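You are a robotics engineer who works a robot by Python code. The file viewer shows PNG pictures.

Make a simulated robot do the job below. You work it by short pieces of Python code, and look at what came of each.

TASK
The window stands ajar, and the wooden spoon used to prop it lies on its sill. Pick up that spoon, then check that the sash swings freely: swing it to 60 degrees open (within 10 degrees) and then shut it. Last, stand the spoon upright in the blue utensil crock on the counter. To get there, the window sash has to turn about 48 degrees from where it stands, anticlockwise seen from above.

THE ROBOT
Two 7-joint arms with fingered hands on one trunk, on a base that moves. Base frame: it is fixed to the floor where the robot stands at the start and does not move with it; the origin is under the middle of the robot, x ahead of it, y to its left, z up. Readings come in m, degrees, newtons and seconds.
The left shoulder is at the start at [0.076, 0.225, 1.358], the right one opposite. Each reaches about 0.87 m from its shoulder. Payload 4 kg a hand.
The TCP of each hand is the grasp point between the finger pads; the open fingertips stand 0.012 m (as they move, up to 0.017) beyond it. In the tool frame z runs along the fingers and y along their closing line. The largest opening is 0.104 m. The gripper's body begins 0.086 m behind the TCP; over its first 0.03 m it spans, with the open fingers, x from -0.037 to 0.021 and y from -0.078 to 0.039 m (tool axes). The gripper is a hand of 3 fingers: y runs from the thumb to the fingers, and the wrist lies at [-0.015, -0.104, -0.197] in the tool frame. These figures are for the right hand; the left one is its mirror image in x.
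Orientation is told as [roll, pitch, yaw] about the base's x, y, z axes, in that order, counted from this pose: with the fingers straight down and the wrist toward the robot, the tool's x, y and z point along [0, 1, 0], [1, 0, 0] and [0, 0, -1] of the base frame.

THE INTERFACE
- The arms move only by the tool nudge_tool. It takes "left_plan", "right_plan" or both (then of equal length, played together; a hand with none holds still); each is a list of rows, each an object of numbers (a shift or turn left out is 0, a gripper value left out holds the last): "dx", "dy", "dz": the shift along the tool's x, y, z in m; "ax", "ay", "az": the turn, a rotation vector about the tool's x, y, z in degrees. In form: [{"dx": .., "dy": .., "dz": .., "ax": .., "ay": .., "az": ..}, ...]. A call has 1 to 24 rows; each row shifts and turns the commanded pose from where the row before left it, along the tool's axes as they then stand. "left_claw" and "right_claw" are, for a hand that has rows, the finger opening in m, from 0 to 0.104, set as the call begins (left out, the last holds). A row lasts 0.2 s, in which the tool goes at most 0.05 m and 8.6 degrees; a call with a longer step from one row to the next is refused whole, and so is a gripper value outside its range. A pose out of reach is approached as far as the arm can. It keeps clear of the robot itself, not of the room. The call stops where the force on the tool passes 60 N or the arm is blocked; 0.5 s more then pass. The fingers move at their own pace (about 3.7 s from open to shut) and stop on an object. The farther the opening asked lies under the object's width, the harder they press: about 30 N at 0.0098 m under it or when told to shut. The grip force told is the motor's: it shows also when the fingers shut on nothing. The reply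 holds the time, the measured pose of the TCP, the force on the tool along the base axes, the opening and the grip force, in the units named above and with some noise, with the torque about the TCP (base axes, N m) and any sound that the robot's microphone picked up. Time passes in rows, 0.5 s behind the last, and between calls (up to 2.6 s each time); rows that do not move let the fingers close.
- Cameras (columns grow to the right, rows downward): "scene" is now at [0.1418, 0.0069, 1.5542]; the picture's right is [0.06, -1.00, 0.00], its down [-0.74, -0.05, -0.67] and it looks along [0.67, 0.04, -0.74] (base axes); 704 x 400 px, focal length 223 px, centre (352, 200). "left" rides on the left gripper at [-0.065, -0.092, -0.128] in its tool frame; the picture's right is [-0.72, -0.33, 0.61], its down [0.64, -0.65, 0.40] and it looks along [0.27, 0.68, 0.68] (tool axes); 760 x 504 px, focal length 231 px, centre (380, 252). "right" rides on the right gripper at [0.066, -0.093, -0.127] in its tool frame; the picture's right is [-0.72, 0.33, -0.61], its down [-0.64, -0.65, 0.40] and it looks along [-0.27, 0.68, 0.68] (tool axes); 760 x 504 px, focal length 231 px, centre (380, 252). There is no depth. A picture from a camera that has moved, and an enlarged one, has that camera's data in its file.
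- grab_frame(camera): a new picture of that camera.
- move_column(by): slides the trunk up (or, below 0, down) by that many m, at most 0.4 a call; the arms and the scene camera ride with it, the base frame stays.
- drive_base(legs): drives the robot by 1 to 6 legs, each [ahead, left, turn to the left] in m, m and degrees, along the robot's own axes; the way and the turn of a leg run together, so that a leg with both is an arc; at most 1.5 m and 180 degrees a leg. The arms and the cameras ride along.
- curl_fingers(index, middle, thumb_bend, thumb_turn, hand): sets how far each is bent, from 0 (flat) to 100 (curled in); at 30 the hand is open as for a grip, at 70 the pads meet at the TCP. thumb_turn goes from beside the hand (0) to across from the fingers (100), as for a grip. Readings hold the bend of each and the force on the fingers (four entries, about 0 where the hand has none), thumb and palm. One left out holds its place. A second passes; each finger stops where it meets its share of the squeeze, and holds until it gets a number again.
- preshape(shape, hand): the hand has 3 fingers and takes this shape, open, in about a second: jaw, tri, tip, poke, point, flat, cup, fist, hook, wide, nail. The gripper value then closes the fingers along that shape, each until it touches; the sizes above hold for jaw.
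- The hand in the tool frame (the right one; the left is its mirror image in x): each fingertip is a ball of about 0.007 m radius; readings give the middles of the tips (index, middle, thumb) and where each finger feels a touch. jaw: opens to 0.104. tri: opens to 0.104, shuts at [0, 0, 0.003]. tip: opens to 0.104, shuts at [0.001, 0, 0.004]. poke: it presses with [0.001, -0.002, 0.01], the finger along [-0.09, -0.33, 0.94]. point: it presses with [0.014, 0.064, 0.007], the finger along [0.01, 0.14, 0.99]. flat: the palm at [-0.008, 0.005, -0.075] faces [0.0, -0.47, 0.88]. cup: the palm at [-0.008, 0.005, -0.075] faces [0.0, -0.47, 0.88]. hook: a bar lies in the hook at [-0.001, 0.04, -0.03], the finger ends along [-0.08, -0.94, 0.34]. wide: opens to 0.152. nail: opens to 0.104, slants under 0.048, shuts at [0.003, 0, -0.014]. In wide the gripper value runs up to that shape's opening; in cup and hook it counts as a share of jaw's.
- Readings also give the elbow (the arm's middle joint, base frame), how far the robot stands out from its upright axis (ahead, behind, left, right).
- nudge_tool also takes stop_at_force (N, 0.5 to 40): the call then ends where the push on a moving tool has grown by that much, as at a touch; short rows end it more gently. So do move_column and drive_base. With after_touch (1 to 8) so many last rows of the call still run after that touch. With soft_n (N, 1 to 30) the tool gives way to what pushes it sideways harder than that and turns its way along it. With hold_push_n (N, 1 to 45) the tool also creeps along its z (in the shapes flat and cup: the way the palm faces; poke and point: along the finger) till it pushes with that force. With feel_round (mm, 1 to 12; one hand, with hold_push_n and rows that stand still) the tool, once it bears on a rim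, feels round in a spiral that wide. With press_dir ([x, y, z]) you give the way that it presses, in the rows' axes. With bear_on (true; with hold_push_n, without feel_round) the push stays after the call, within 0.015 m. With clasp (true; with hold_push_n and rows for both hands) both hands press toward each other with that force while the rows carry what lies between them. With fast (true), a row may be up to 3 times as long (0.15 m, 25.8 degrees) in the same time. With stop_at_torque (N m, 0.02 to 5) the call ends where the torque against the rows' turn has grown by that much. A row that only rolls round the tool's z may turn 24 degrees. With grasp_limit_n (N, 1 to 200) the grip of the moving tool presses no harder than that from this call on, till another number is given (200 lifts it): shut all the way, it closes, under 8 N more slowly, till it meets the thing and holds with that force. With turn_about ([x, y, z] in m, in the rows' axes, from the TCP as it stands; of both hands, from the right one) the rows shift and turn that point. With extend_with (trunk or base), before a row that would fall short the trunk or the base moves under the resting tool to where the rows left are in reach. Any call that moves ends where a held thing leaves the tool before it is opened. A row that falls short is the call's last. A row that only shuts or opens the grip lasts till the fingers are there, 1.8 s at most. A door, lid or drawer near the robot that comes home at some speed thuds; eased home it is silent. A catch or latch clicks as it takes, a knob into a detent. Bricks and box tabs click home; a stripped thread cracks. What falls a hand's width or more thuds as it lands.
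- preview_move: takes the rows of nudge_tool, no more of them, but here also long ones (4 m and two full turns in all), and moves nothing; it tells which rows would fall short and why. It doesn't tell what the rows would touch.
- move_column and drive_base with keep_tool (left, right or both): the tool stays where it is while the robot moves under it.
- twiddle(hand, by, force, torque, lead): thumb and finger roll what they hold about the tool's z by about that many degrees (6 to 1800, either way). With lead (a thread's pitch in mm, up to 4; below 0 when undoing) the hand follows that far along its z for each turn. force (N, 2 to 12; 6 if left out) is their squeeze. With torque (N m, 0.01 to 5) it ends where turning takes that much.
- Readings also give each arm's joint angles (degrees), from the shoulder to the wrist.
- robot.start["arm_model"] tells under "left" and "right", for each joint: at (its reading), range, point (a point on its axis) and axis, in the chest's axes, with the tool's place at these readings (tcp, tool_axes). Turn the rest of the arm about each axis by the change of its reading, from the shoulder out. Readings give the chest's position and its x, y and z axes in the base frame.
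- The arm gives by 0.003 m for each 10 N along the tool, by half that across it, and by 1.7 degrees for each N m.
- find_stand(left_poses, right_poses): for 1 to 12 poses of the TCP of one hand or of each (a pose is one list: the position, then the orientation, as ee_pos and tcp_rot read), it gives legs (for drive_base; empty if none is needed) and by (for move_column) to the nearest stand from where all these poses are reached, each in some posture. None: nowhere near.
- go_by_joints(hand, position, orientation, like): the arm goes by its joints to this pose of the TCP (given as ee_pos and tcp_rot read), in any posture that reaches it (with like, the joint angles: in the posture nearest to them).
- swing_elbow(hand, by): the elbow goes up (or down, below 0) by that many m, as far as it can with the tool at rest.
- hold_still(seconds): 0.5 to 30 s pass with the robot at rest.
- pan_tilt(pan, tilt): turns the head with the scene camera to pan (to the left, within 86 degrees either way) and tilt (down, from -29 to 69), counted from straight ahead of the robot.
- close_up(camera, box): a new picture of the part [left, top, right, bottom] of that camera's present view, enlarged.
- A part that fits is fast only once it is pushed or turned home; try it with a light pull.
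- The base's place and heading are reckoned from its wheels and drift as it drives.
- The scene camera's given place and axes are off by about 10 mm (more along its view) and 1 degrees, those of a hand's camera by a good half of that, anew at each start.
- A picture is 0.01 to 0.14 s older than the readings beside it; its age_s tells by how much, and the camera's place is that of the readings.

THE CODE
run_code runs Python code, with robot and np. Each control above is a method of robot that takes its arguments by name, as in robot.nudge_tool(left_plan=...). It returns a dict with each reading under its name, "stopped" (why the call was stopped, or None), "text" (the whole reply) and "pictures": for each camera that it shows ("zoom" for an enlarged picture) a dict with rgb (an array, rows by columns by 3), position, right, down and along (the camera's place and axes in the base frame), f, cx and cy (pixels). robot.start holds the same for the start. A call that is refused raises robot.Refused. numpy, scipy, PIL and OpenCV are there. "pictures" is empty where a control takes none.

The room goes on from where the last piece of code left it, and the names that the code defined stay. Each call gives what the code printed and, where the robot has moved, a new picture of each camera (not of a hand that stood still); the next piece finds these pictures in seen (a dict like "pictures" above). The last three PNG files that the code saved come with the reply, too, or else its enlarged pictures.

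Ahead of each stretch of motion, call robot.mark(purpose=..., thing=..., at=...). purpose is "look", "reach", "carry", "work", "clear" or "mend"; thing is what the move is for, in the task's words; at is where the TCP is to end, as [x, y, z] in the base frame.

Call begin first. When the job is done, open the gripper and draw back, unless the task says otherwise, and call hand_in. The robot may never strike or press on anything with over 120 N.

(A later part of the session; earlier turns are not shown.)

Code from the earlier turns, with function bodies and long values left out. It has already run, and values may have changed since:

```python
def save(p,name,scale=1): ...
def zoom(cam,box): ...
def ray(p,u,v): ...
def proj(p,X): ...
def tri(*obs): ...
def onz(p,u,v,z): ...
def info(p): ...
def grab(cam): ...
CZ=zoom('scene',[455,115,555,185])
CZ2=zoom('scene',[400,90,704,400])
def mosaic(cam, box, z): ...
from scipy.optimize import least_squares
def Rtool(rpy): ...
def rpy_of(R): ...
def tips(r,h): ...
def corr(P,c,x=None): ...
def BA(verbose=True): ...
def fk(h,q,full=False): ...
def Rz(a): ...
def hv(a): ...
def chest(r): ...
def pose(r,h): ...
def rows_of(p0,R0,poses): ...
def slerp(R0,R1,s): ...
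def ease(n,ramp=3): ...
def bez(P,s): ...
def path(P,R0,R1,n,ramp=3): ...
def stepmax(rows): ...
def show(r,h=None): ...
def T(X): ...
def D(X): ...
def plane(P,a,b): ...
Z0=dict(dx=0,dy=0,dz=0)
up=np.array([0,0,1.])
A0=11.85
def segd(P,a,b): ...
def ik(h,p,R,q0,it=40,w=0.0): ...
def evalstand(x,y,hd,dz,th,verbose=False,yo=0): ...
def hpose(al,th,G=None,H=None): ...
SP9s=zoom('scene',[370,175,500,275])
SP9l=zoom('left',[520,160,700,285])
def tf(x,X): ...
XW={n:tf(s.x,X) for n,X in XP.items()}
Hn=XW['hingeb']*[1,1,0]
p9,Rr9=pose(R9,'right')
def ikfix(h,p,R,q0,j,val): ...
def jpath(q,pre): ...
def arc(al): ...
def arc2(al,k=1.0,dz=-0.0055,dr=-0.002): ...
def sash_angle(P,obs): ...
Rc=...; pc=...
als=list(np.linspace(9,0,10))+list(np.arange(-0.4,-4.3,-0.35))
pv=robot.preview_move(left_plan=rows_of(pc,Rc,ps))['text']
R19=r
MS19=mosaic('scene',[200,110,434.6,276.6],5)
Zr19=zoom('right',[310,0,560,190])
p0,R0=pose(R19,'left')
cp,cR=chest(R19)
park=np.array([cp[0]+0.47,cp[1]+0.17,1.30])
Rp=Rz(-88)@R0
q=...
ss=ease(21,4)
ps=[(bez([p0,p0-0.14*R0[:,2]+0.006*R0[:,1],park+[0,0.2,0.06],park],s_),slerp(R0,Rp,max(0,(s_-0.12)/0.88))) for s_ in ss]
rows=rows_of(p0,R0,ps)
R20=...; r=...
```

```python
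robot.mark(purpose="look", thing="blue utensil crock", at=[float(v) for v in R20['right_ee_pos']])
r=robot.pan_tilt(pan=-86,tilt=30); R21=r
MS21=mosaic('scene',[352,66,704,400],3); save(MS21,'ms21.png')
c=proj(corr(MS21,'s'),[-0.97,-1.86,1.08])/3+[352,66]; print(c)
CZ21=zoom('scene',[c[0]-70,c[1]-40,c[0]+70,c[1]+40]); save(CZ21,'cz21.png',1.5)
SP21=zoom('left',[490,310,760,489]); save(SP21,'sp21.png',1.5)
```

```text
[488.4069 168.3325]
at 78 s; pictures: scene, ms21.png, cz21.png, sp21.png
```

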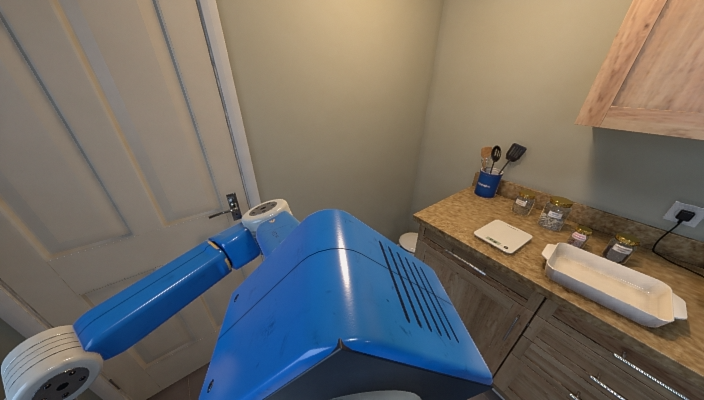

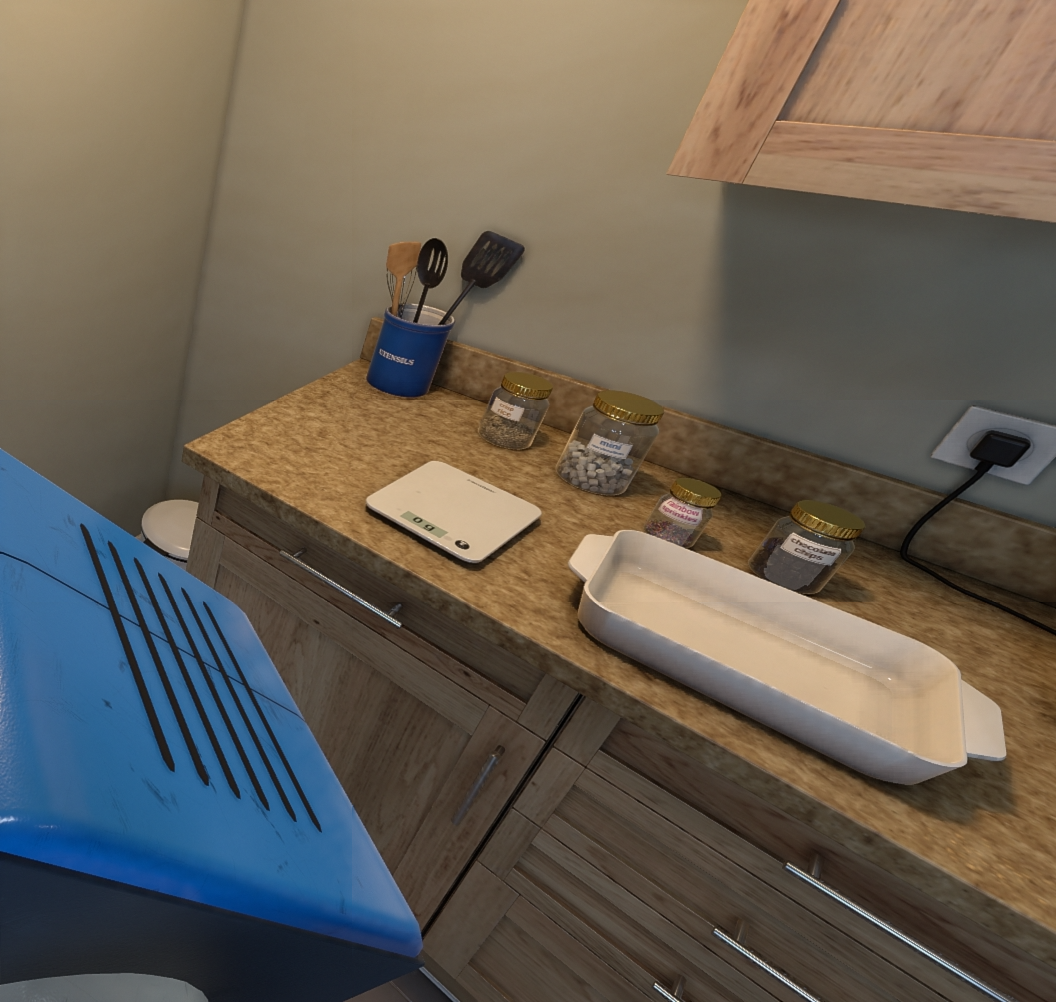

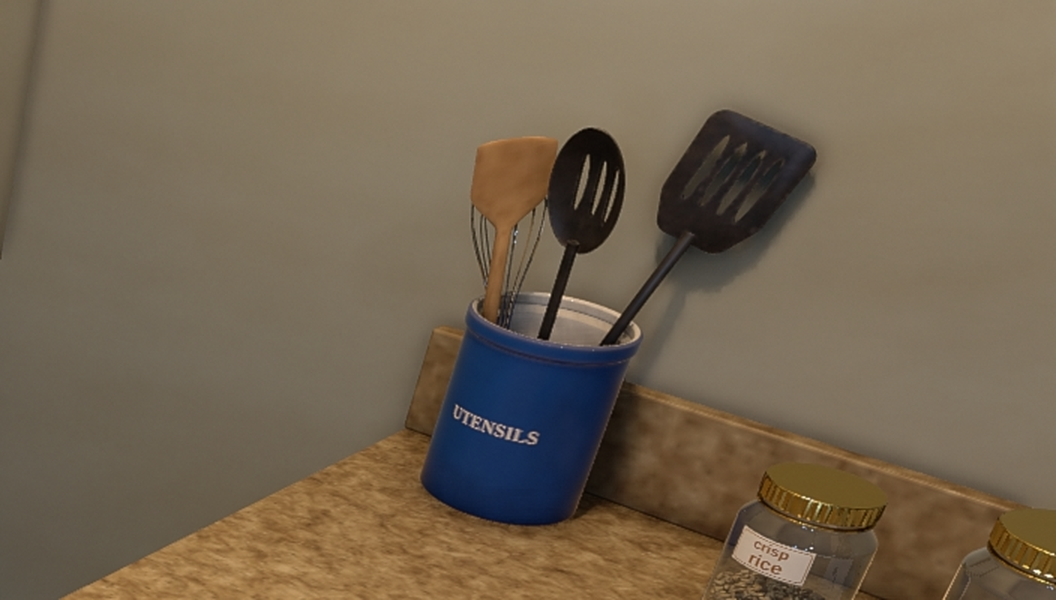

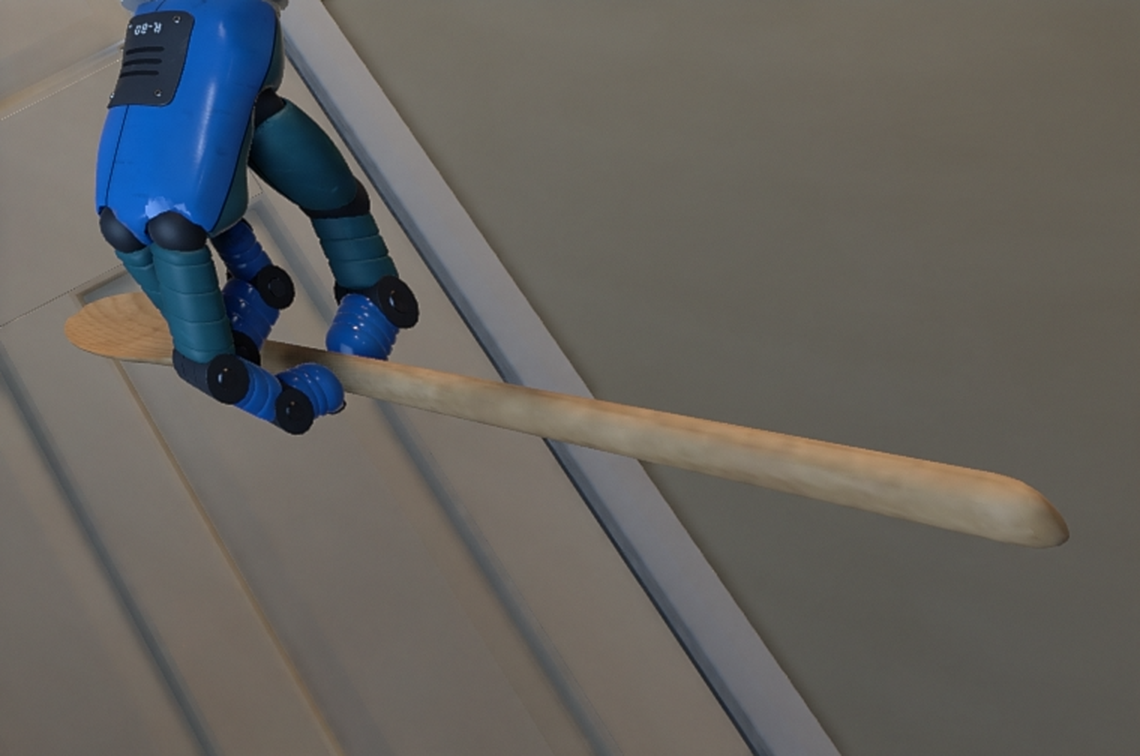

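```python
DR=np.array([0.0025,0.0062,0.3895,0.0005])
def moved(P,x=DR):
    Q=dict(P); Q['position']=tf(x,np.array(P['position']))
    for k in('right','down','along'): Q[k]=Rz(x[2])@np.array(P[k])
    return Q
nv,tv=hv(40.3),hv(130.3)
def NT(X): return np.array([X@nv,X@tv,X[2]])
A=moved(corr(CZ,'s'));A2=moved(corr(CZ2,'s'));B=corr(CZ21,'s');B2=corr(MS21,'s')
for nm,a_,b_ in [('counter corner',(656,215),(184,444)),('back corner',(757,174),(360,357)),('cab corner',(943,42),(668,175)),('drawer h L',(720,272),(280,552)),('drawer h R',(792,307),(400,626)),('drawer2 h L',(1001,397),(787,866)),('scale',(831,264),(477,562)),('bin',(634,290),(178,523))]:
    X,e=tri((A2,a_[0]/1.8,a_[1]/1.8),(B2,*b_)); print(nm,NT(X),e)
for nm,a_,b_ in [('splash top',(379,325),(434,327)),('splash bot',(348,423),(405,428)),('rim c',(496,304),(555,320)),('U',(404,390),(458,409)),('S',(478,413),(533,439)),('spat TL',(431,141),(477,147)),('spat TR',(502,137),(557,139)),('spat neck',(452,222),(503,229)),('spoon top',(542,122),(598,128)),('spoon neck',(516,230),(573,243)),('turner neck',(619,224),(689,235)),('turner TL',(648,109),(719,110)),('turner TR',(735,141),(817,151))]:
    X,e=tri((A,a_[0]/1.5,a_[1]/1.5),(B,b_[0]/1.5,b_[1]/1.5)); print(nm,NT(X),e)
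for z in (0.88,0.9,0.92): print(z,NT(onz(B2,184,444,z)),NT(onz(B2,1055,932,z)),NT(onz(B2,360,357,z)))
print('robot',NT(np.array([-0.2703,-0.4135,0])))
```

```text
counter corner [-1.3977 -0.8942  0.9025] [0.0019, 0.0019]
back corner [-2.0686 -0.9072  0.8852] [0.0007, 0.0007]
cab corner [-1.6036 -0.4429  1.4331] [0.0005, 0.0005]
drawer h L [-1.3675 -0.6536  0.827 ] [0.0001, 0.0001]
drawer h R [-1.4008 -0.4674  0.7989] [0.0008, 0.0008]
drawer2 h L [-1.3849 -0.0615  0.8126] [0.0009, 0.0009]
scale [-1.4479 -0.43    0.9303] [0.0069, 0.0069]
bin [-1.8248 -1.1627  0.3194] [0.002, 0.002]
splash top [-2.0091 -0.8857  1.0098] [0.0017, 0.0017]
splash bot [-2.0099 -0.8856  0.9089] [0.0023, 0.0023]
rim c [-1.9326 -0.7659  1.0742] [0.0024, 0.0024]
U [-1.9021 -0.8053  0.9887] [0.0029, 0.0029]
S [-1.8946 -0.7389  0.9884] [0.0015, 0.0015]
spat TL [-1.8537 -0.8301  1.2148] [0.002, 0.002]
spat TR [-1.9366 -0.8072  1.2121] [0.0015, 0.0015]
spat neck [-1.9223 -0.8198  1.1376] [0.0012, 0.0012]
spoon top [-1.8928 -0.7655  1.2375] [0.0015, 0.0015]
spoon neck [-1.9117 -0.7635  1.1442] [0.0018, 0.0018]
turner neck [-1.994  -0.7144  1.1475] [0.0021, 0.0021]
turner TL [-2.0054 -0.7278  1.2413] [0.0017, 0.0017]
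turner TR [-1.9789 -0.6506  1.2322] [0.0022, 0.0022]
0.88 [-1.4269 -0.9126  0.88  ] [-1.4243  0.0757  0.88  ] [-2.0806 -0.9128  0.88  ]
0.9 [-1.4004 -0.8941  0.9   ] [-1.3978  0.066   0.9   ] [-2.0354 -0.8943  0.9   ]
0.92 [-1.3738 -0.8756  0.92  ] [-1.3713  0.0564  0.92  ] [-1.9901 -0.8758  0.92  ]
robot [-0.4736 -0.1405  0.    ]
at 78 s; pictures: none, as the robot has not moved
```

```python
def leg_to(r,xy,hd):
    x,y,h=r['robot x, y, heading']; th=hd-h
    d=Rz(-h-th/2)@np.array([xy[0]-x,xy[1]-y,0]); k=np.sinc(np.radians(th)/2/np.pi)
    return [float(d[0]/k),float(d[1]/k),float(th)]
goal=-0.95*nv-0.58*tv; L=leg_to(R21,goal,-68); print(goal,L)
CK=-1.935*nv-0.768*tv+1.09*up
robot.mark(purpose="carry", thing="wooden spoon", at=[float(v) for v in CK])
r=robot.drive_base(legs=[[0.7*v for v in L]]); R22=r
print(r['stopped'],r['robot x, y, heading'],r['right_width'],r['right_grasp_force'],leg_to(r,goal,-68))
S22=grab('scene'); c=proj(corr(S22,'s'),CK); print(c)
CZ22=zoom('scene',[c[0]-80,c[1]-45,c[0]+80,c[1]+45]); save(CZ22,'cz22.png',1.5)
```

```text
[-0.3494 -1.0568 -0.    ] [0.3102324094214188, -0.614412438632186, -68.4]
None [-0.2444, -0.8793, -47.8] 0.0052 8.8 [0.09505875362254974, -0.18421986338380808, -20.200000000000003]
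[332.5675 179.4932]
at 82 s; pictures: scene, right, left, cz22.png
```

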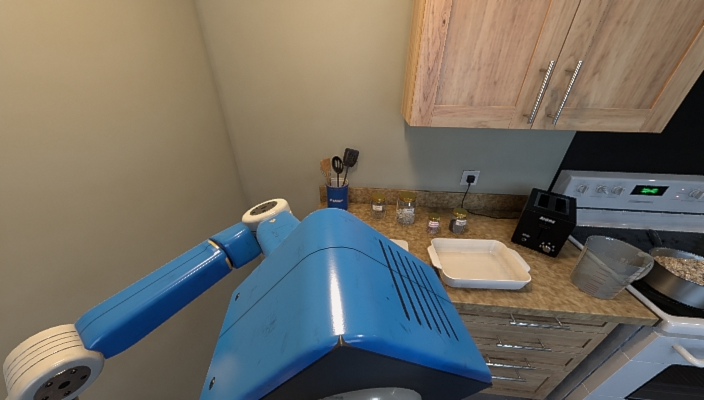

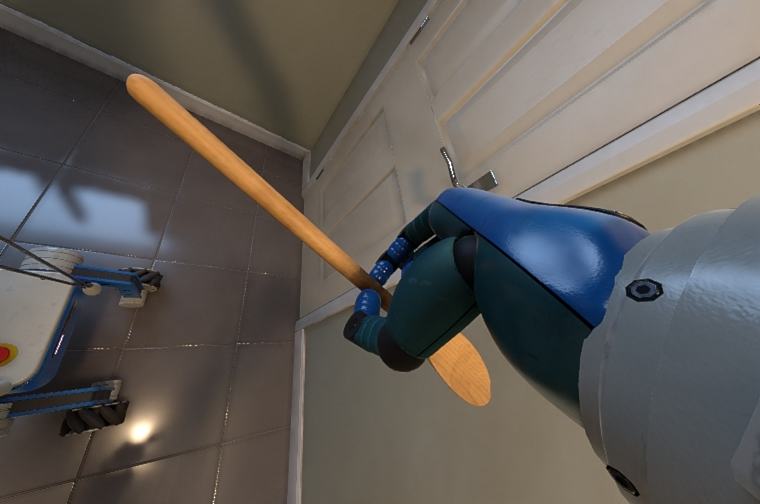

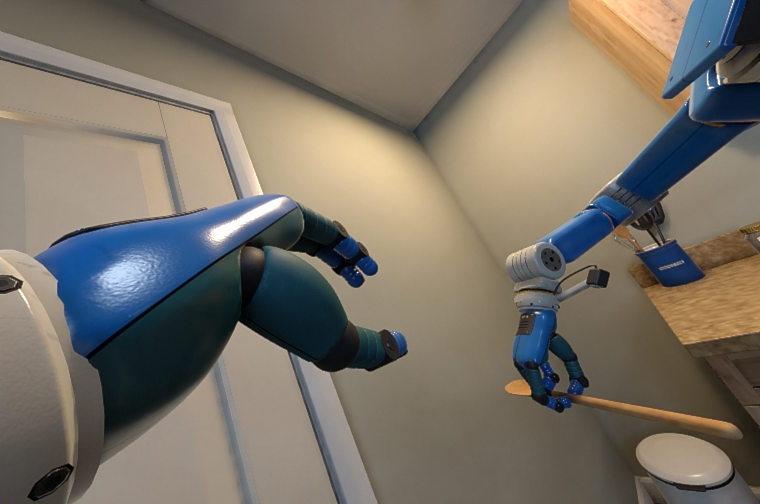

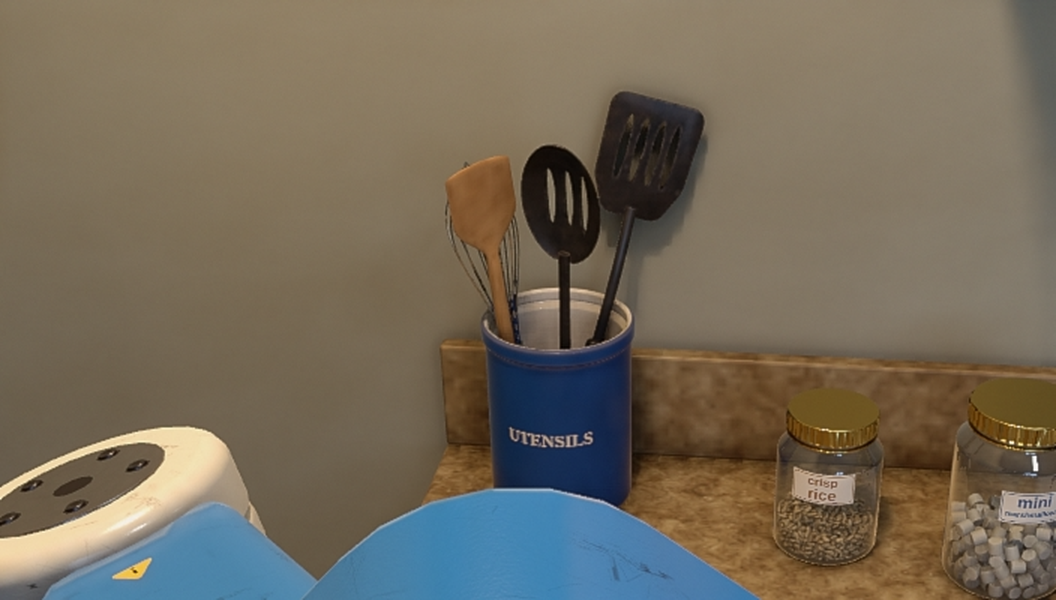

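```python
CL22=zoom('left',[570,185,740,298]); save(CL22,'cl22.png',1.5)
CZ22b=zoom('scene',[280,143,397.3,209.7]); save(CZ22b,'cz22b.png',2)
```

```text
at 82 s; pictures: cl22.png, cz22b.png
```

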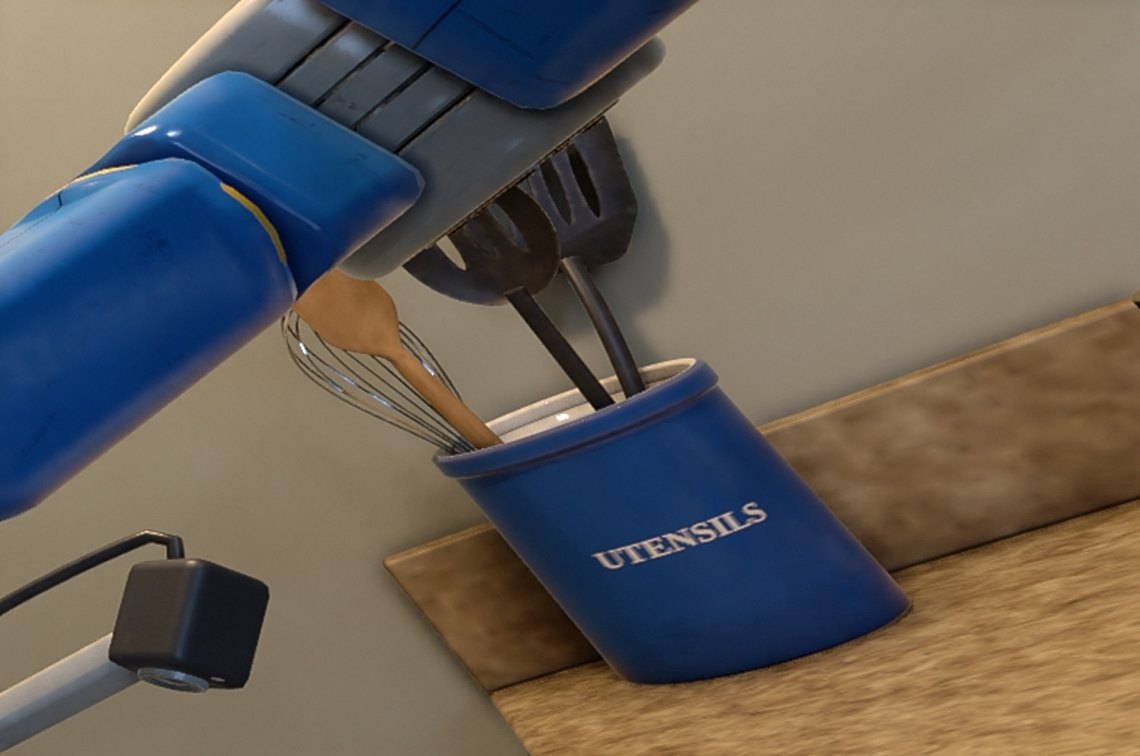

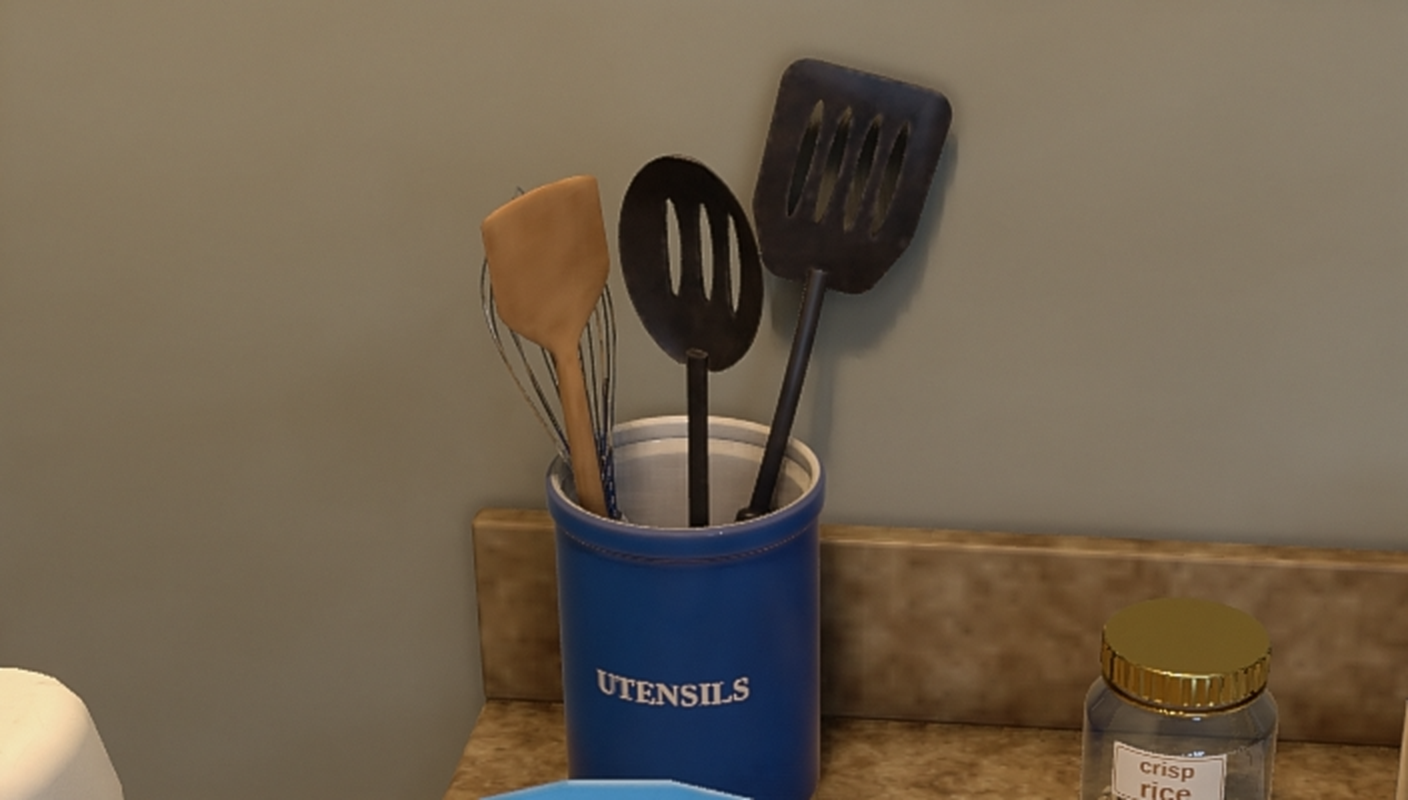

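```python
V={'A':(A,1.5),'B':(B,1.5),'C':(corr(CZ22b,'s'),2),'D':(corr(CL22,'l'),1.5)}
KO={'splash top':dict(A=(379,325),B=(434,327),C=(477,512),D=(385,561)),
'splash bot':dict(A=(348,423),B=(405,428),C=(485,700),D=(489,692)),
'rim c':dict(A=(496,304),B=(555,320),C=(685,473),D=(569,408)),
'U':dict(A=(402,386),B=(455,404),C=(597,670),D=(592,555)),
'S':dict(A=(478,413),B=(533,439),C=(741,690),D=(753,513)),
'spat TL':dict(A=(431,141),B=(477,147),C=(483,224)),
'spat TR':dict(A=(502,137),B=(557,139),C=(596,177)),
'spat neck':dict(A=(452,222),B=(503,229),C=(565,350),D=(394,351)),
'spoon top':dict(A=(542,122),B=(598,128),C=(673,156)),
'spoon neck':dict(A=(516,230),B=(573,243),C=(697,354),D=(516,292)),
'turner neck':dict(A=(619,224),B=(689,235),C=(818,272),D=(569,260)),
'turner TL':dict(A=(648,109),B=(719,110),C=(793,60)),
'turner TR':dict(A=(735,141),B=(817,151),C=(950,100)),
'rice lid':dict(A=(745,431),B=(826,484),C=(1186,637))}
def fitK(fixed):
    names=list(KO); vs=list(V)
    x0=np.r_[np.zeros(3*len(vs)),np.concatenate([tri(*[(V[v][0],u[0]/V[v][1],u[1]/V[v][1]) for v,u in KO[n].items()])[0] for n in names])]
    def res(x):
        out=[]
        for i,n in enumerate(names):
            X=x[3*len(vs)+3*i:][:3]
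            for v,u in KO[n].items():
                j=vs.index(v); out+=list((proj(V[v][0],X+x[3*j:3*j+3])*V[v][1]-u)/2.5)
        for j,v in enumerate(vs): out+=list(x[3*j:3*j+3]/fixed.get(v,0.02))
        return np.array(out)
    s=least_squares(res,x0,x_scale=0.01,loss='soft_l1')
    print(s.cost,{v:s.x[3*j:3*j+3] for j,v in enumerate(vs)})
    return {n:s.x[3*len(vs)+3*i:][:3] for i,n in enumerate(names)},{v:s.x[3*j:3*j+3] for j,v in enumerate(vs)}
KP,OFF=fitK({'C':0.004,'D':0.004})
print(NT(KP['rim c']))
for n,X in KP.items(): print(n,NT(X-KP['rim c']))
def line3(obs,zs):
    pl=[]
    for v,(a_,b_) in obs.items():
        n_,d_=plane(V[v][0],np.array(a_)/V[v][1],np.array(b_)/V[v][1]); pl.append((n_,d_-n_@OFF[v]))
    out=[]
    for z in zs:
        A_=np.array([p[0] for p in pl]+[[0,0,10]]);b_=np.array([p[1] for p in pl]+[10*(KP['rim c'][2]+z)])
        out.append(NT(np.linalg.lstsq(A_,b_,rcond=None)[0]-KP['rim c']))
    return np.array(out)
LN={'spat':dict(A=((452,222),(438,303)),B=((503,229),(491,318)),C=((565,350),(594,508)),D=((394,351),(488,443))),
'spoon':dict(A=((516,230),(489,316)),B=((573,243),(543,337)),C=((697,354),(699,523)),D=((516,292),(603,405))),
'turner':dict(A=((600,251),(549,319)),B=((664,268),(608,342)),C=((797,372),(758,508)),D=((606,325),(635,392)))}
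for n,o in LN.items(): print(n,line3(o,[0.07,0,-0.15]))
```

```text
10.77223754080684 {'A': array([ 0.0175, -0.0132,  0.001 ]), 'B': array([ 0.013 , -0.0131,  0.0013]), 'C': array([-0.001 ,  0.0008,  0.0014]), 'D': array([-0.    ,  0.0001, -0.0015])}
[-1.9279 -0.7433  1.075 ]
splash top [-0.074  -0.1156 -0.0618]
splash bot [-0.0691 -0.1161 -0.1612]
rim c [0. 0. 0.]
U [ 0.0433 -0.0372 -0.0771]
S [ 0.0429  0.0277 -0.0835]
spat TL [ 0.0653 -0.0695  0.1374]
spat TR [ 0.0238 -0.0308  0.1441]
spat neck [ 0.033  -0.0457  0.0711]
spoon top [0.0601 0.0073 0.1668]
spoon neck [0.0513 0.0132 0.0787]
turner neck [-0.0601  0.0521  0.0738]
turner TL [-0.0607  0.0417  0.1698]
turner TR [-0.0639  0.11    0.1539]
rice lid [ 0.0571  0.2222 -0.0387]
spat [[ 0.0324 -0.0455  0.07  ]
 [ 0.0217 -0.0394  0.    ]
 [-0.001  -0.0264 -0.15  ]]
spoon [[ 0.0514  0.0131  0.07  ]
 [ 0.0402  0.0105  0.    ]
 [ 0.0162  0.0049 -0.15  ]]
turner [[-0.0477  0.0538  0.07  ]
 [-0.0384  0.0353 -0.    ]
 [-0.0184 -0.0044 -0.15  ]]
at 82 s; pictures: none, as the robot has not moved
```

```python
cs,cl=corr(SP9s,'s'),corr(SP9l,'l')
for nm,a_,b_ in [('PIP',(375,201),(294,346)),('DIP',(400,249),(346,357)),('thIP',(529,319),(541,312)),('midDIP',(487,232),(433,283)),('cam',(770,345),(968,190))]:
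    X,e=tri((cs,a_[0]/1.5,a_[1]/1.5),(cl,b_[0]/1.5,b_[1]/1.5)); print(nm,Rr9.T@(X-p9),e)
C2=corr(CZ22,'s'); Bm=dict(B2); Bm['position']=B2['position']-OFF['B']
X,e=tri((C2,1033/1.5,400/1.5),(Bm,629,402)); print('marsh lid',NT(X-KP['rim c']),e)
X,e=tri((C2,833/1.5,408/1.5),(Bm,528,382)); print('rice lid',NT(X-KP['rim c']),e)
Cc=V['C'][0]
for nm,a_,b_,ref in [('rim out',(546,485),(825,485),KP['rim c']),('rim in',(562,476),(808,476),KP['rim c']),('rice body',(1085,715),(1277,715),KP['rice lid']-0.03*up),('slot bowl',(620,235),(762,280),KP['spoon top']-0.045*up)]:
    print(nm,(b_[0]-a_[0])/2/Cc['f']*((ref-Cc['position'])@Cc['along']))
for v,(a_,b_) in dict(A=((494,185),(566,175)),B=((549,195),(626,190))).items():
    P=V[v][0]; ref=KP['spoon top']-0.045*up+OFF[v]
    o,d1=ray(P,a_[0]/1.5,a_[1]/1.5);o,d2=ray(P,b_[0]/1.5,b_[1]/1.5)
    h1,h2=np.arctan2(d1[1],d1[0]),np.arctan2(d2[1],d2[0]); print(v,'slot bowl width',abs(h1-h2)*np.linalg.norm((ref-o)[:2]),'view dir',np.degrees(h1)+360-220.3)
print('whisk',line3(dict(B=((510,230),(504,325)),C=((548,300),(600,490)),D=((360,350),(470,450))),[0.07,0]))
HAND=[((0.004,0.008,-0.014),(0.004,0.026,-0.019),.0075),((0.004,0.026,-0.019),(0.005,0.042,-0.037),.0085),((0.005,0.042,-0.037),(0.008,0.02,-0.072),.009),
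((-0.015,0.028,-0.078),(-0.012,0.025,-0.037),.010),((-0.012,0.025,-0.037),(-0.01,-0.002,-0.042),.009),
((0.003,-0.013,-0.015),(0.002,-0.035,-0.02),.009),((0.002,-0.035,-0.02),(0,-0.047,-0.055),.011),((0,-0.047,-0.055),(0,-0.035,-0.09),.016),
((-0.004,0.01,-0.085),(-0.008,-0.03,-0.11),.027),((-0.015,-0.06,-0.14),(-0.015,-0.075,-0.16),.04),((-0.015,-0.104,-0.197),(-0.015,-0.104,-0.197),.06),((0.07,-0.1,-0.135),(0.07,-0.1,-0.135),.025),((0.07,-0.1,-0.135),(0.02,-0.07,-0.15),.008)]
def samp(caps,st=0.006):
    P=[];Rr=[];I=[]
    for i,(a_,b_,r_) in enumerate(caps):
        a_=np.array(a_);b_=np.array(b_);n=max(1,int(np.linalg.norm(a_-b_)/st)+1)
        for s_ in np.linspace(0,1,n): P.append(a_+(b_-a_)*s_);Rr.append(r_);I.append(i)
    return np.array(P),np.array(Rr),np.array(I)
HP,HR,HI=samp(HAND)
GRIP=np.array([0.0035,-0.002,-0.0145]); FOOT=np.array([0.159,-0.007,-0.023])
sa=(GRIP-FOOT)/np.linalg.norm(GRIP-FOOT)
SPN=[(FOOT,GRIP+0.06*sa,.006)]+[(GRIP+d_*sa+[0,-w_,0],GRIP+d_*sa+[0,w_,0],.005) for d_,w_ in((0.07,.012),(0.085,.02),(0.103,.022),(0.12,.02),(0.138,.01))]
SPp,SPr,SPi=samp(SPN)
OBST={'slot':[((0.016,0.005,-0.15),(0.033,0.009,-0.045),.009),((0.033,0.009,-0.045),(0.052,0.013,0.078),.005),((0.055,0.011,0.1),(0.058,0.008,0.138),.03)],
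'turner':[((-0.018,-0.004,-0.15),(-0.033,0.025,-0.04),.009),((-0.033,0.025,-0.04),(-0.052,0.054,0.074),.005),((-0.06,0.03,0.09),(-0.06,0.04,0.165),.008),((-0.06,0.06,0.08),(-0.06,0.075,0.16),.008),((-0.06,0.085,0.08),(-0.06,0.11,0.155),.008)],
'spat':[((0,-0.026,-0.15),(0.033,-0.046,0.07),.007),((0.038,-0.048,0.1),(0.044,-0.05,0.12),.028)],
'whisk':[((-0.015,-0.02,-0.15),(-0.02,-0.04,0),.01),((-0.025,-0.055,0.05),(-0.028,-0.062,0.08),.03)]}
JARS={'rice':((0.057,0.222),0.042,-0.036),'marsh':((0.07,0.335),0.055,0.0)}
def clear(P,Rr):
    out={}
    for n,caps in OBST.items():
        m=1
        for a_,b_,r_ in caps:
            a_=np.array(a_);b_=np.array(b_);t=np.clip((P-a_)@(b_-a_)/((b_-a_)@(b_-a_)),0,1)
            m=min(m,(np.linalg.norm(P-a_-t[:,None]*(b_-a_),axis=1)-Rr-r_).min())
        out[n]=m
    for n,(c,r_,z) in JARS.items():
        dr=np.linalg.norm(P[:,:2]-c,axis=1)-r_;dz=P[:,2]-z
        out[n]=(np.hypot(np.maximum(dr,0),np.maximum(dz,0))+np.minimum(np.maximum(dr,dz),0)-Rr).min()
    dr=np.abs(np.linalg.norm(P[:,:2],axis=1)-0.057)-0.004
    out['crock']=(np.hypot(np.maximum(dr,0),np.maximum(P[:,2],0))-Rr).min()
    out['wall']=(P[:,0]+0.088-Rr).min()
    return out
def ckpose(beta,S,F):
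    # tool pose in the crock frame (n,t,z): pinch at S, spoon's foot over F (n,t)
    Ls=np.linalg.norm(GRIP-FOOT); h=np.array(S[:2])-F; u=np.r_[h,np.sqrt(Ls**2-h@h)]/Ls
    z=-hv(beta); z=z-u*(z@u); z/=np.linalg.norm(z)
    zt=np.array([0,0,1.])-sa*sa[2]; zt/=np.linalg.norm(zt)
    R=np.c_[u,z,np.cross(u,z)]@np.c_[sa,zt,np.cross(sa,zt)].T
    return np.array(S)-R@GRIP,R
from scipy.optimize import differential_evolution
def score(x,h):
    p,R=ckpose(x[0],[x[1],x[2],h],x[3:5]); a_=clear(p+HP@R.T,HR); b_=clear(p+SPp@R.T,SPr)
    return a_,b_
for h in (0.025,0.04,0.055,0.07):
    f=lambda x:(lambda a_,b_:-min(min(a_.values()),min(b_.values())+0.006))(*score(x,h))
    s=differential_evolution(f,[(-20,70),(-0.02,0.08),(0.01,0.08),(-0.04,0.04),(-0.02,0.045)],seed=1,maxiter=40,popsize=10,tol=1e-3,polish=False)
    a_,b_=score(s.x,h); print(h,s.x,{k:round(float(v),3) for k,v in a_.items()},{k:round(float(v),3) for k,v in b_.items()})
```

```text
PIP [ 0.0125  0.0392 -0.0404] [0.0002, 0.0002]
DIP [ 0.0103  0.0225 -0.0192] [0.0001, 0.0001]
thIP [ 0.0101 -0.037  -0.0253] [0.0, 0.0]
midDIP [ 0.0019 -0.0061 -0.0491] [0.0002, 0.0002]
cam [ 0.0707 -0.1061 -0.1523] [0.0005, 0.0005]
marsh lid [0.106  0.3633 0.0011] [0.0018, 0.0018]
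rice lid [ 0.0523  0.2225 -0.041 ] [0.0011, 0.0011]
rim out 0.12403340863100384
rim in 0.10936279040583134
rice body 0.08314837499506321
slot bowl 0.05713807857533864
A slot bowl width 0.04745302153698172 view dir 19.56080172605482
B slot bowl width 0.046754063062028575 view dir 20.357873648222267
whisk [[-0.0004 -0.056   0.07  ]
 [-0.0174 -0.0469  0.    ]]
0.025 [21.6575  0.0559  0.0362 -0.0399 -0.0199] {'slot': 0.008, 'turner': 0.078, 'spat': 0.053, 'whisk': 0.079, 'rice': 0.008, 'marsh': 0.075, 'crock': 0.015, 'wall': 0.119} {'slot': 0.003, 'turner': 0.013, 'spat': 0.028, 'whisk': 0.004, 'rice': 0.15, 'marsh': 0.207, 'crock': 0.002, 'wall': 0.042}
0.04 [-6.8388  0.0799  0.0799 -0.0328 -0.0141] {'slot': 0.018, 'turner': 0.099, 'spat': 0.074, 'whisk': 0.094, 'rice': 0.092, 'marsh': 0.179, 'crock': 0.024, 'wall': 0.159} {'slot': 0.018, 'turner': 0.028, 'spat': 0.041, 'whisk': 0.011, 'rice': 0.11, 'marsh': 0.152, 'crock': 0.011, 'wall': 0.049}
0.055 [ 8.6057 -0.0195  0.07    0.0088 -0.0118] {'slot': 0.015, 'turner': 0.02, 'spat': 0.056, 'whisk': 0.064, 'rice': 0.014, 'marsh': 0.046, 'crock': 0.043, 'wall': 0.059} {'slot': 0.012, 'turner': 0.011, 'spat': 0.008, 'whisk': 0.016, 'rice': 0.149, 'marsh': 0.205, 'crock': 0.008, 'wall': 0.037}
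0.07 [64.8465 -0.0003  0.0511 -0.0074  0.0259] {'slot': 0.013, 'turner': 0.013, 'spat': 0.06, 'whisk': 0.071, 'rice': 0.027, 'marsh': 0.013, 'crock': 0.056, 'wall': 0.013} {'slot': 0.023, 'turner': 0.008, 'spat': 0.047, 'whisk': 0.039, 'rice': 0.148, 'marsh': 0.24, 'crock': 0.007, 'wall': 0.067}
at 82 s; pictures: none, as the robot has not moved
```

```python
HAND[0]=((0.004,0.008,-0.014),(0.004,0.0235,-0.019),.0075); HAND[1]=((0.004,0.0235,-0.019),(0.005,0.040,-0.040),.008); HAND[2]=((0.005,0.040,-0.040),(0.008,0.02,-0.072),.009)
HAND[5]=((0.003,-0.013,-0.015),(0.002,-0.036,-0.024),.009); HAND[6]=((0.002,-0.036,-0.024),(0,-0.047,-0.055),.011)
HAND[11]=((0.073,-0.11,-0.147),(0.073,-0.11,-0.147),.023); HAND[12]=((0.073,-0.11,-0.147),(0.02,-0.07,-0.15),.008)
HP,HR,HI=samp(HAND)
JARS={'rice':((0.055,0.222),0.042,-0.038),'marsh':((0.10,0.363),0.058,0.002)}
OBST['slot']=[((0.016,0.005,-0.15),(0.033,0.009,-0.045),.009),((0.033,0.009,-0.045),(0.052,0.013,0.078),.0045)]+[((0.053+0.07*(z-0.08)-0.3*w_,0.012-0.05*(z-0.08)-w_,z),(0.053+0.07*(z-0.08)+0.3*w_,0.012-0.05*(z-0.08)+w_,z),.008) for z,w_ in((0.08,.008),(0.095,.018),(0.11,.022),(0.125,.022),(0.14,.019),(0.158,.008))]
Ls=np.linalg.norm(GRIP-FOOT)
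for h in (0.025,0.035,0.045,0.06):
  for br in ((-20,30),(30,70)):
    def f(x):
        a_,b_=score(x,h); lean=np.degrees(np.arcsin(np.linalg.norm(x[1:3]-x[3:5])/Ls))
        return -min(min(a_.values()),min(b_.values())+0.005)+0.002*max(0,lean-15)
    s=differential_evolution(f,[br,(-0.03,0.06),(0.02,0.07),(-0.03,0.04),(-0.01,0.045)],seed=1,maxiter=50,popsize=10,tol=1e-3,polish=False)
    a_,b_=score(s.x,h); print(h,s.x,{k:round(float(v),3) for k,v in a_.items() if v<0.04},{k:round(float(v),3) for k,v in b_.items() if v<0.03})
```

```text
0.025 [12.7367 -0.0224  0.0451 -0.0038  0.0095] {'slot': 0.009, 'turner': 0.01, 'spat': 0.04, 'whisk': 0.038, 'rice': 0.008, 'crock': 0.011} {'slot': 0.009, 'turner': 0.004, 'spat': 0.025, 'whisk': 0.019, 'crock': 0.003}
0.025 [65.9605  0.0046  0.0391 -0.0045  0.0365] {'slot': 0.013, 'turner': 0.013, 'rice': 0.013, 'crock': 0.013, 'wall': 0.014} {'slot': 0.018, 'turner': 0.02, 'crock': 0.008}
0.035 [12.2874 -0.0209  0.0468 -0.0041  0.0102] {'slot': 0.009, 'turner': 0.012, 'whisk': 0.038, 'rice': 0.009, 'crock': 0.02} {'slot': 0.011, 'turner': 0.004, 'spat': 0.027, 'whisk': 0.02, 'crock': 0.005}
0.035 [65.6372  0.0053  0.0402 -0.0158  0.03  ] {'slot': 0.014, 'turner': 0.014, 'rice': 0.014, 'crock': 0.019, 'wall': 0.014} {'slot': 0.013, 'turner': 0.01, 'crock': 0.009}
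0.045 [12.4552 -0.0112  0.0539 -0.0043  0.0142] {'slot': 0.009, 'turner': 0.024, 'rice': 0.009, 'crock': 0.029} {'slot': 0.013, 'turner': 0.006, 'whisk': 0.026, 'crock': 0.004}
0.045 [65.7183  0.0061  0.0412 -0.0059  0.0256] {'slot': 0.015, 'turner': 0.015, 'rice': 0.015, 'crock': 0.031, 'wall': 0.015} {'slot': 0.019, 'turner': 0.011, 'crock': 0.01}
0.06 [29.9749 -0.0221  0.0422  0.0071  0.0434] {'slot': 0.008, 'turner': 0.008, 'spat': 0.04, 'rice': 0.008} {'slot': 0.025, 'turner': 0.003, 'crock': 0.003, 'wall': 0.028}
0.06 [65.3929  0.0067  0.0436  0.0005  0.0195] {'slot': 0.017, 'turner': 0.017, 'rice': 0.017, 'wall': 0.018} {'slot': 0.012, 'turner': 0.013, 'crock': 0.012}
at 82 s; pictures: none, as the robot has not moved
```

```python
X,e=tri((corr(S22,'s'),409,126),(Bm,668,175)); print('cab corner',NT(X),e)
print('counter front',NT(onz(corr(S22,'s'),455,303,0.913)),NT(onz(corr(S22,'s'),658,319,0.913)))
goal=-1.045*nv-0.48*tv; L=leg_to(R22,goal,-54); print(L)
robot.mark(purpose="carry", thing="wooden spoon", at=[float(v) for v in KP['rim c']+0.04*up+0.045*tv])
r=robot.drive_base(legs=[L]); R23=r
print(r['stopped'],r['robot x, y, heading'],NT(np.r_[r['robot x, y, heading'][:2],0]),r['right_width'],r['right_grasp_force'])
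S23=grab('scene'); c=proj(corr(S23,'s'),KP['rim c']); print(c)
CZ23=zoom('scene',[c[0]-80,c[1]-55,c[0]+96,c[1]+45]); save(CZ23,'cz22.png',1.5)
L23=grab('left'); c=proj(corr(L23,'l'),KP['rim c']); print(c)
CL23=zoom('left',[c[0]-90,c[1]-80,min(760,c[0]+130),c[1]+60]); save(CL23,'cl22.png',1.5)
```

```text
cab corner [-1.7036 -0.4409  1.4185] [0.0004, 0.0004]
counter front [-1.3668 -0.269   0.913 ] [-1.3636  0.3541  0.913 ]
[-0.026473796108714726, -0.2906412551518799, -6.200000000000003]
None [-0.4856, -1.0398, -54.3] [-1.0429 -0.4789  0.    ] 0.0052 8.6
[296.8491 214.5081]
[625.9586 271.3524]
at 84 s; pictures: scene, right, left, cz22.png, cl22.png
```

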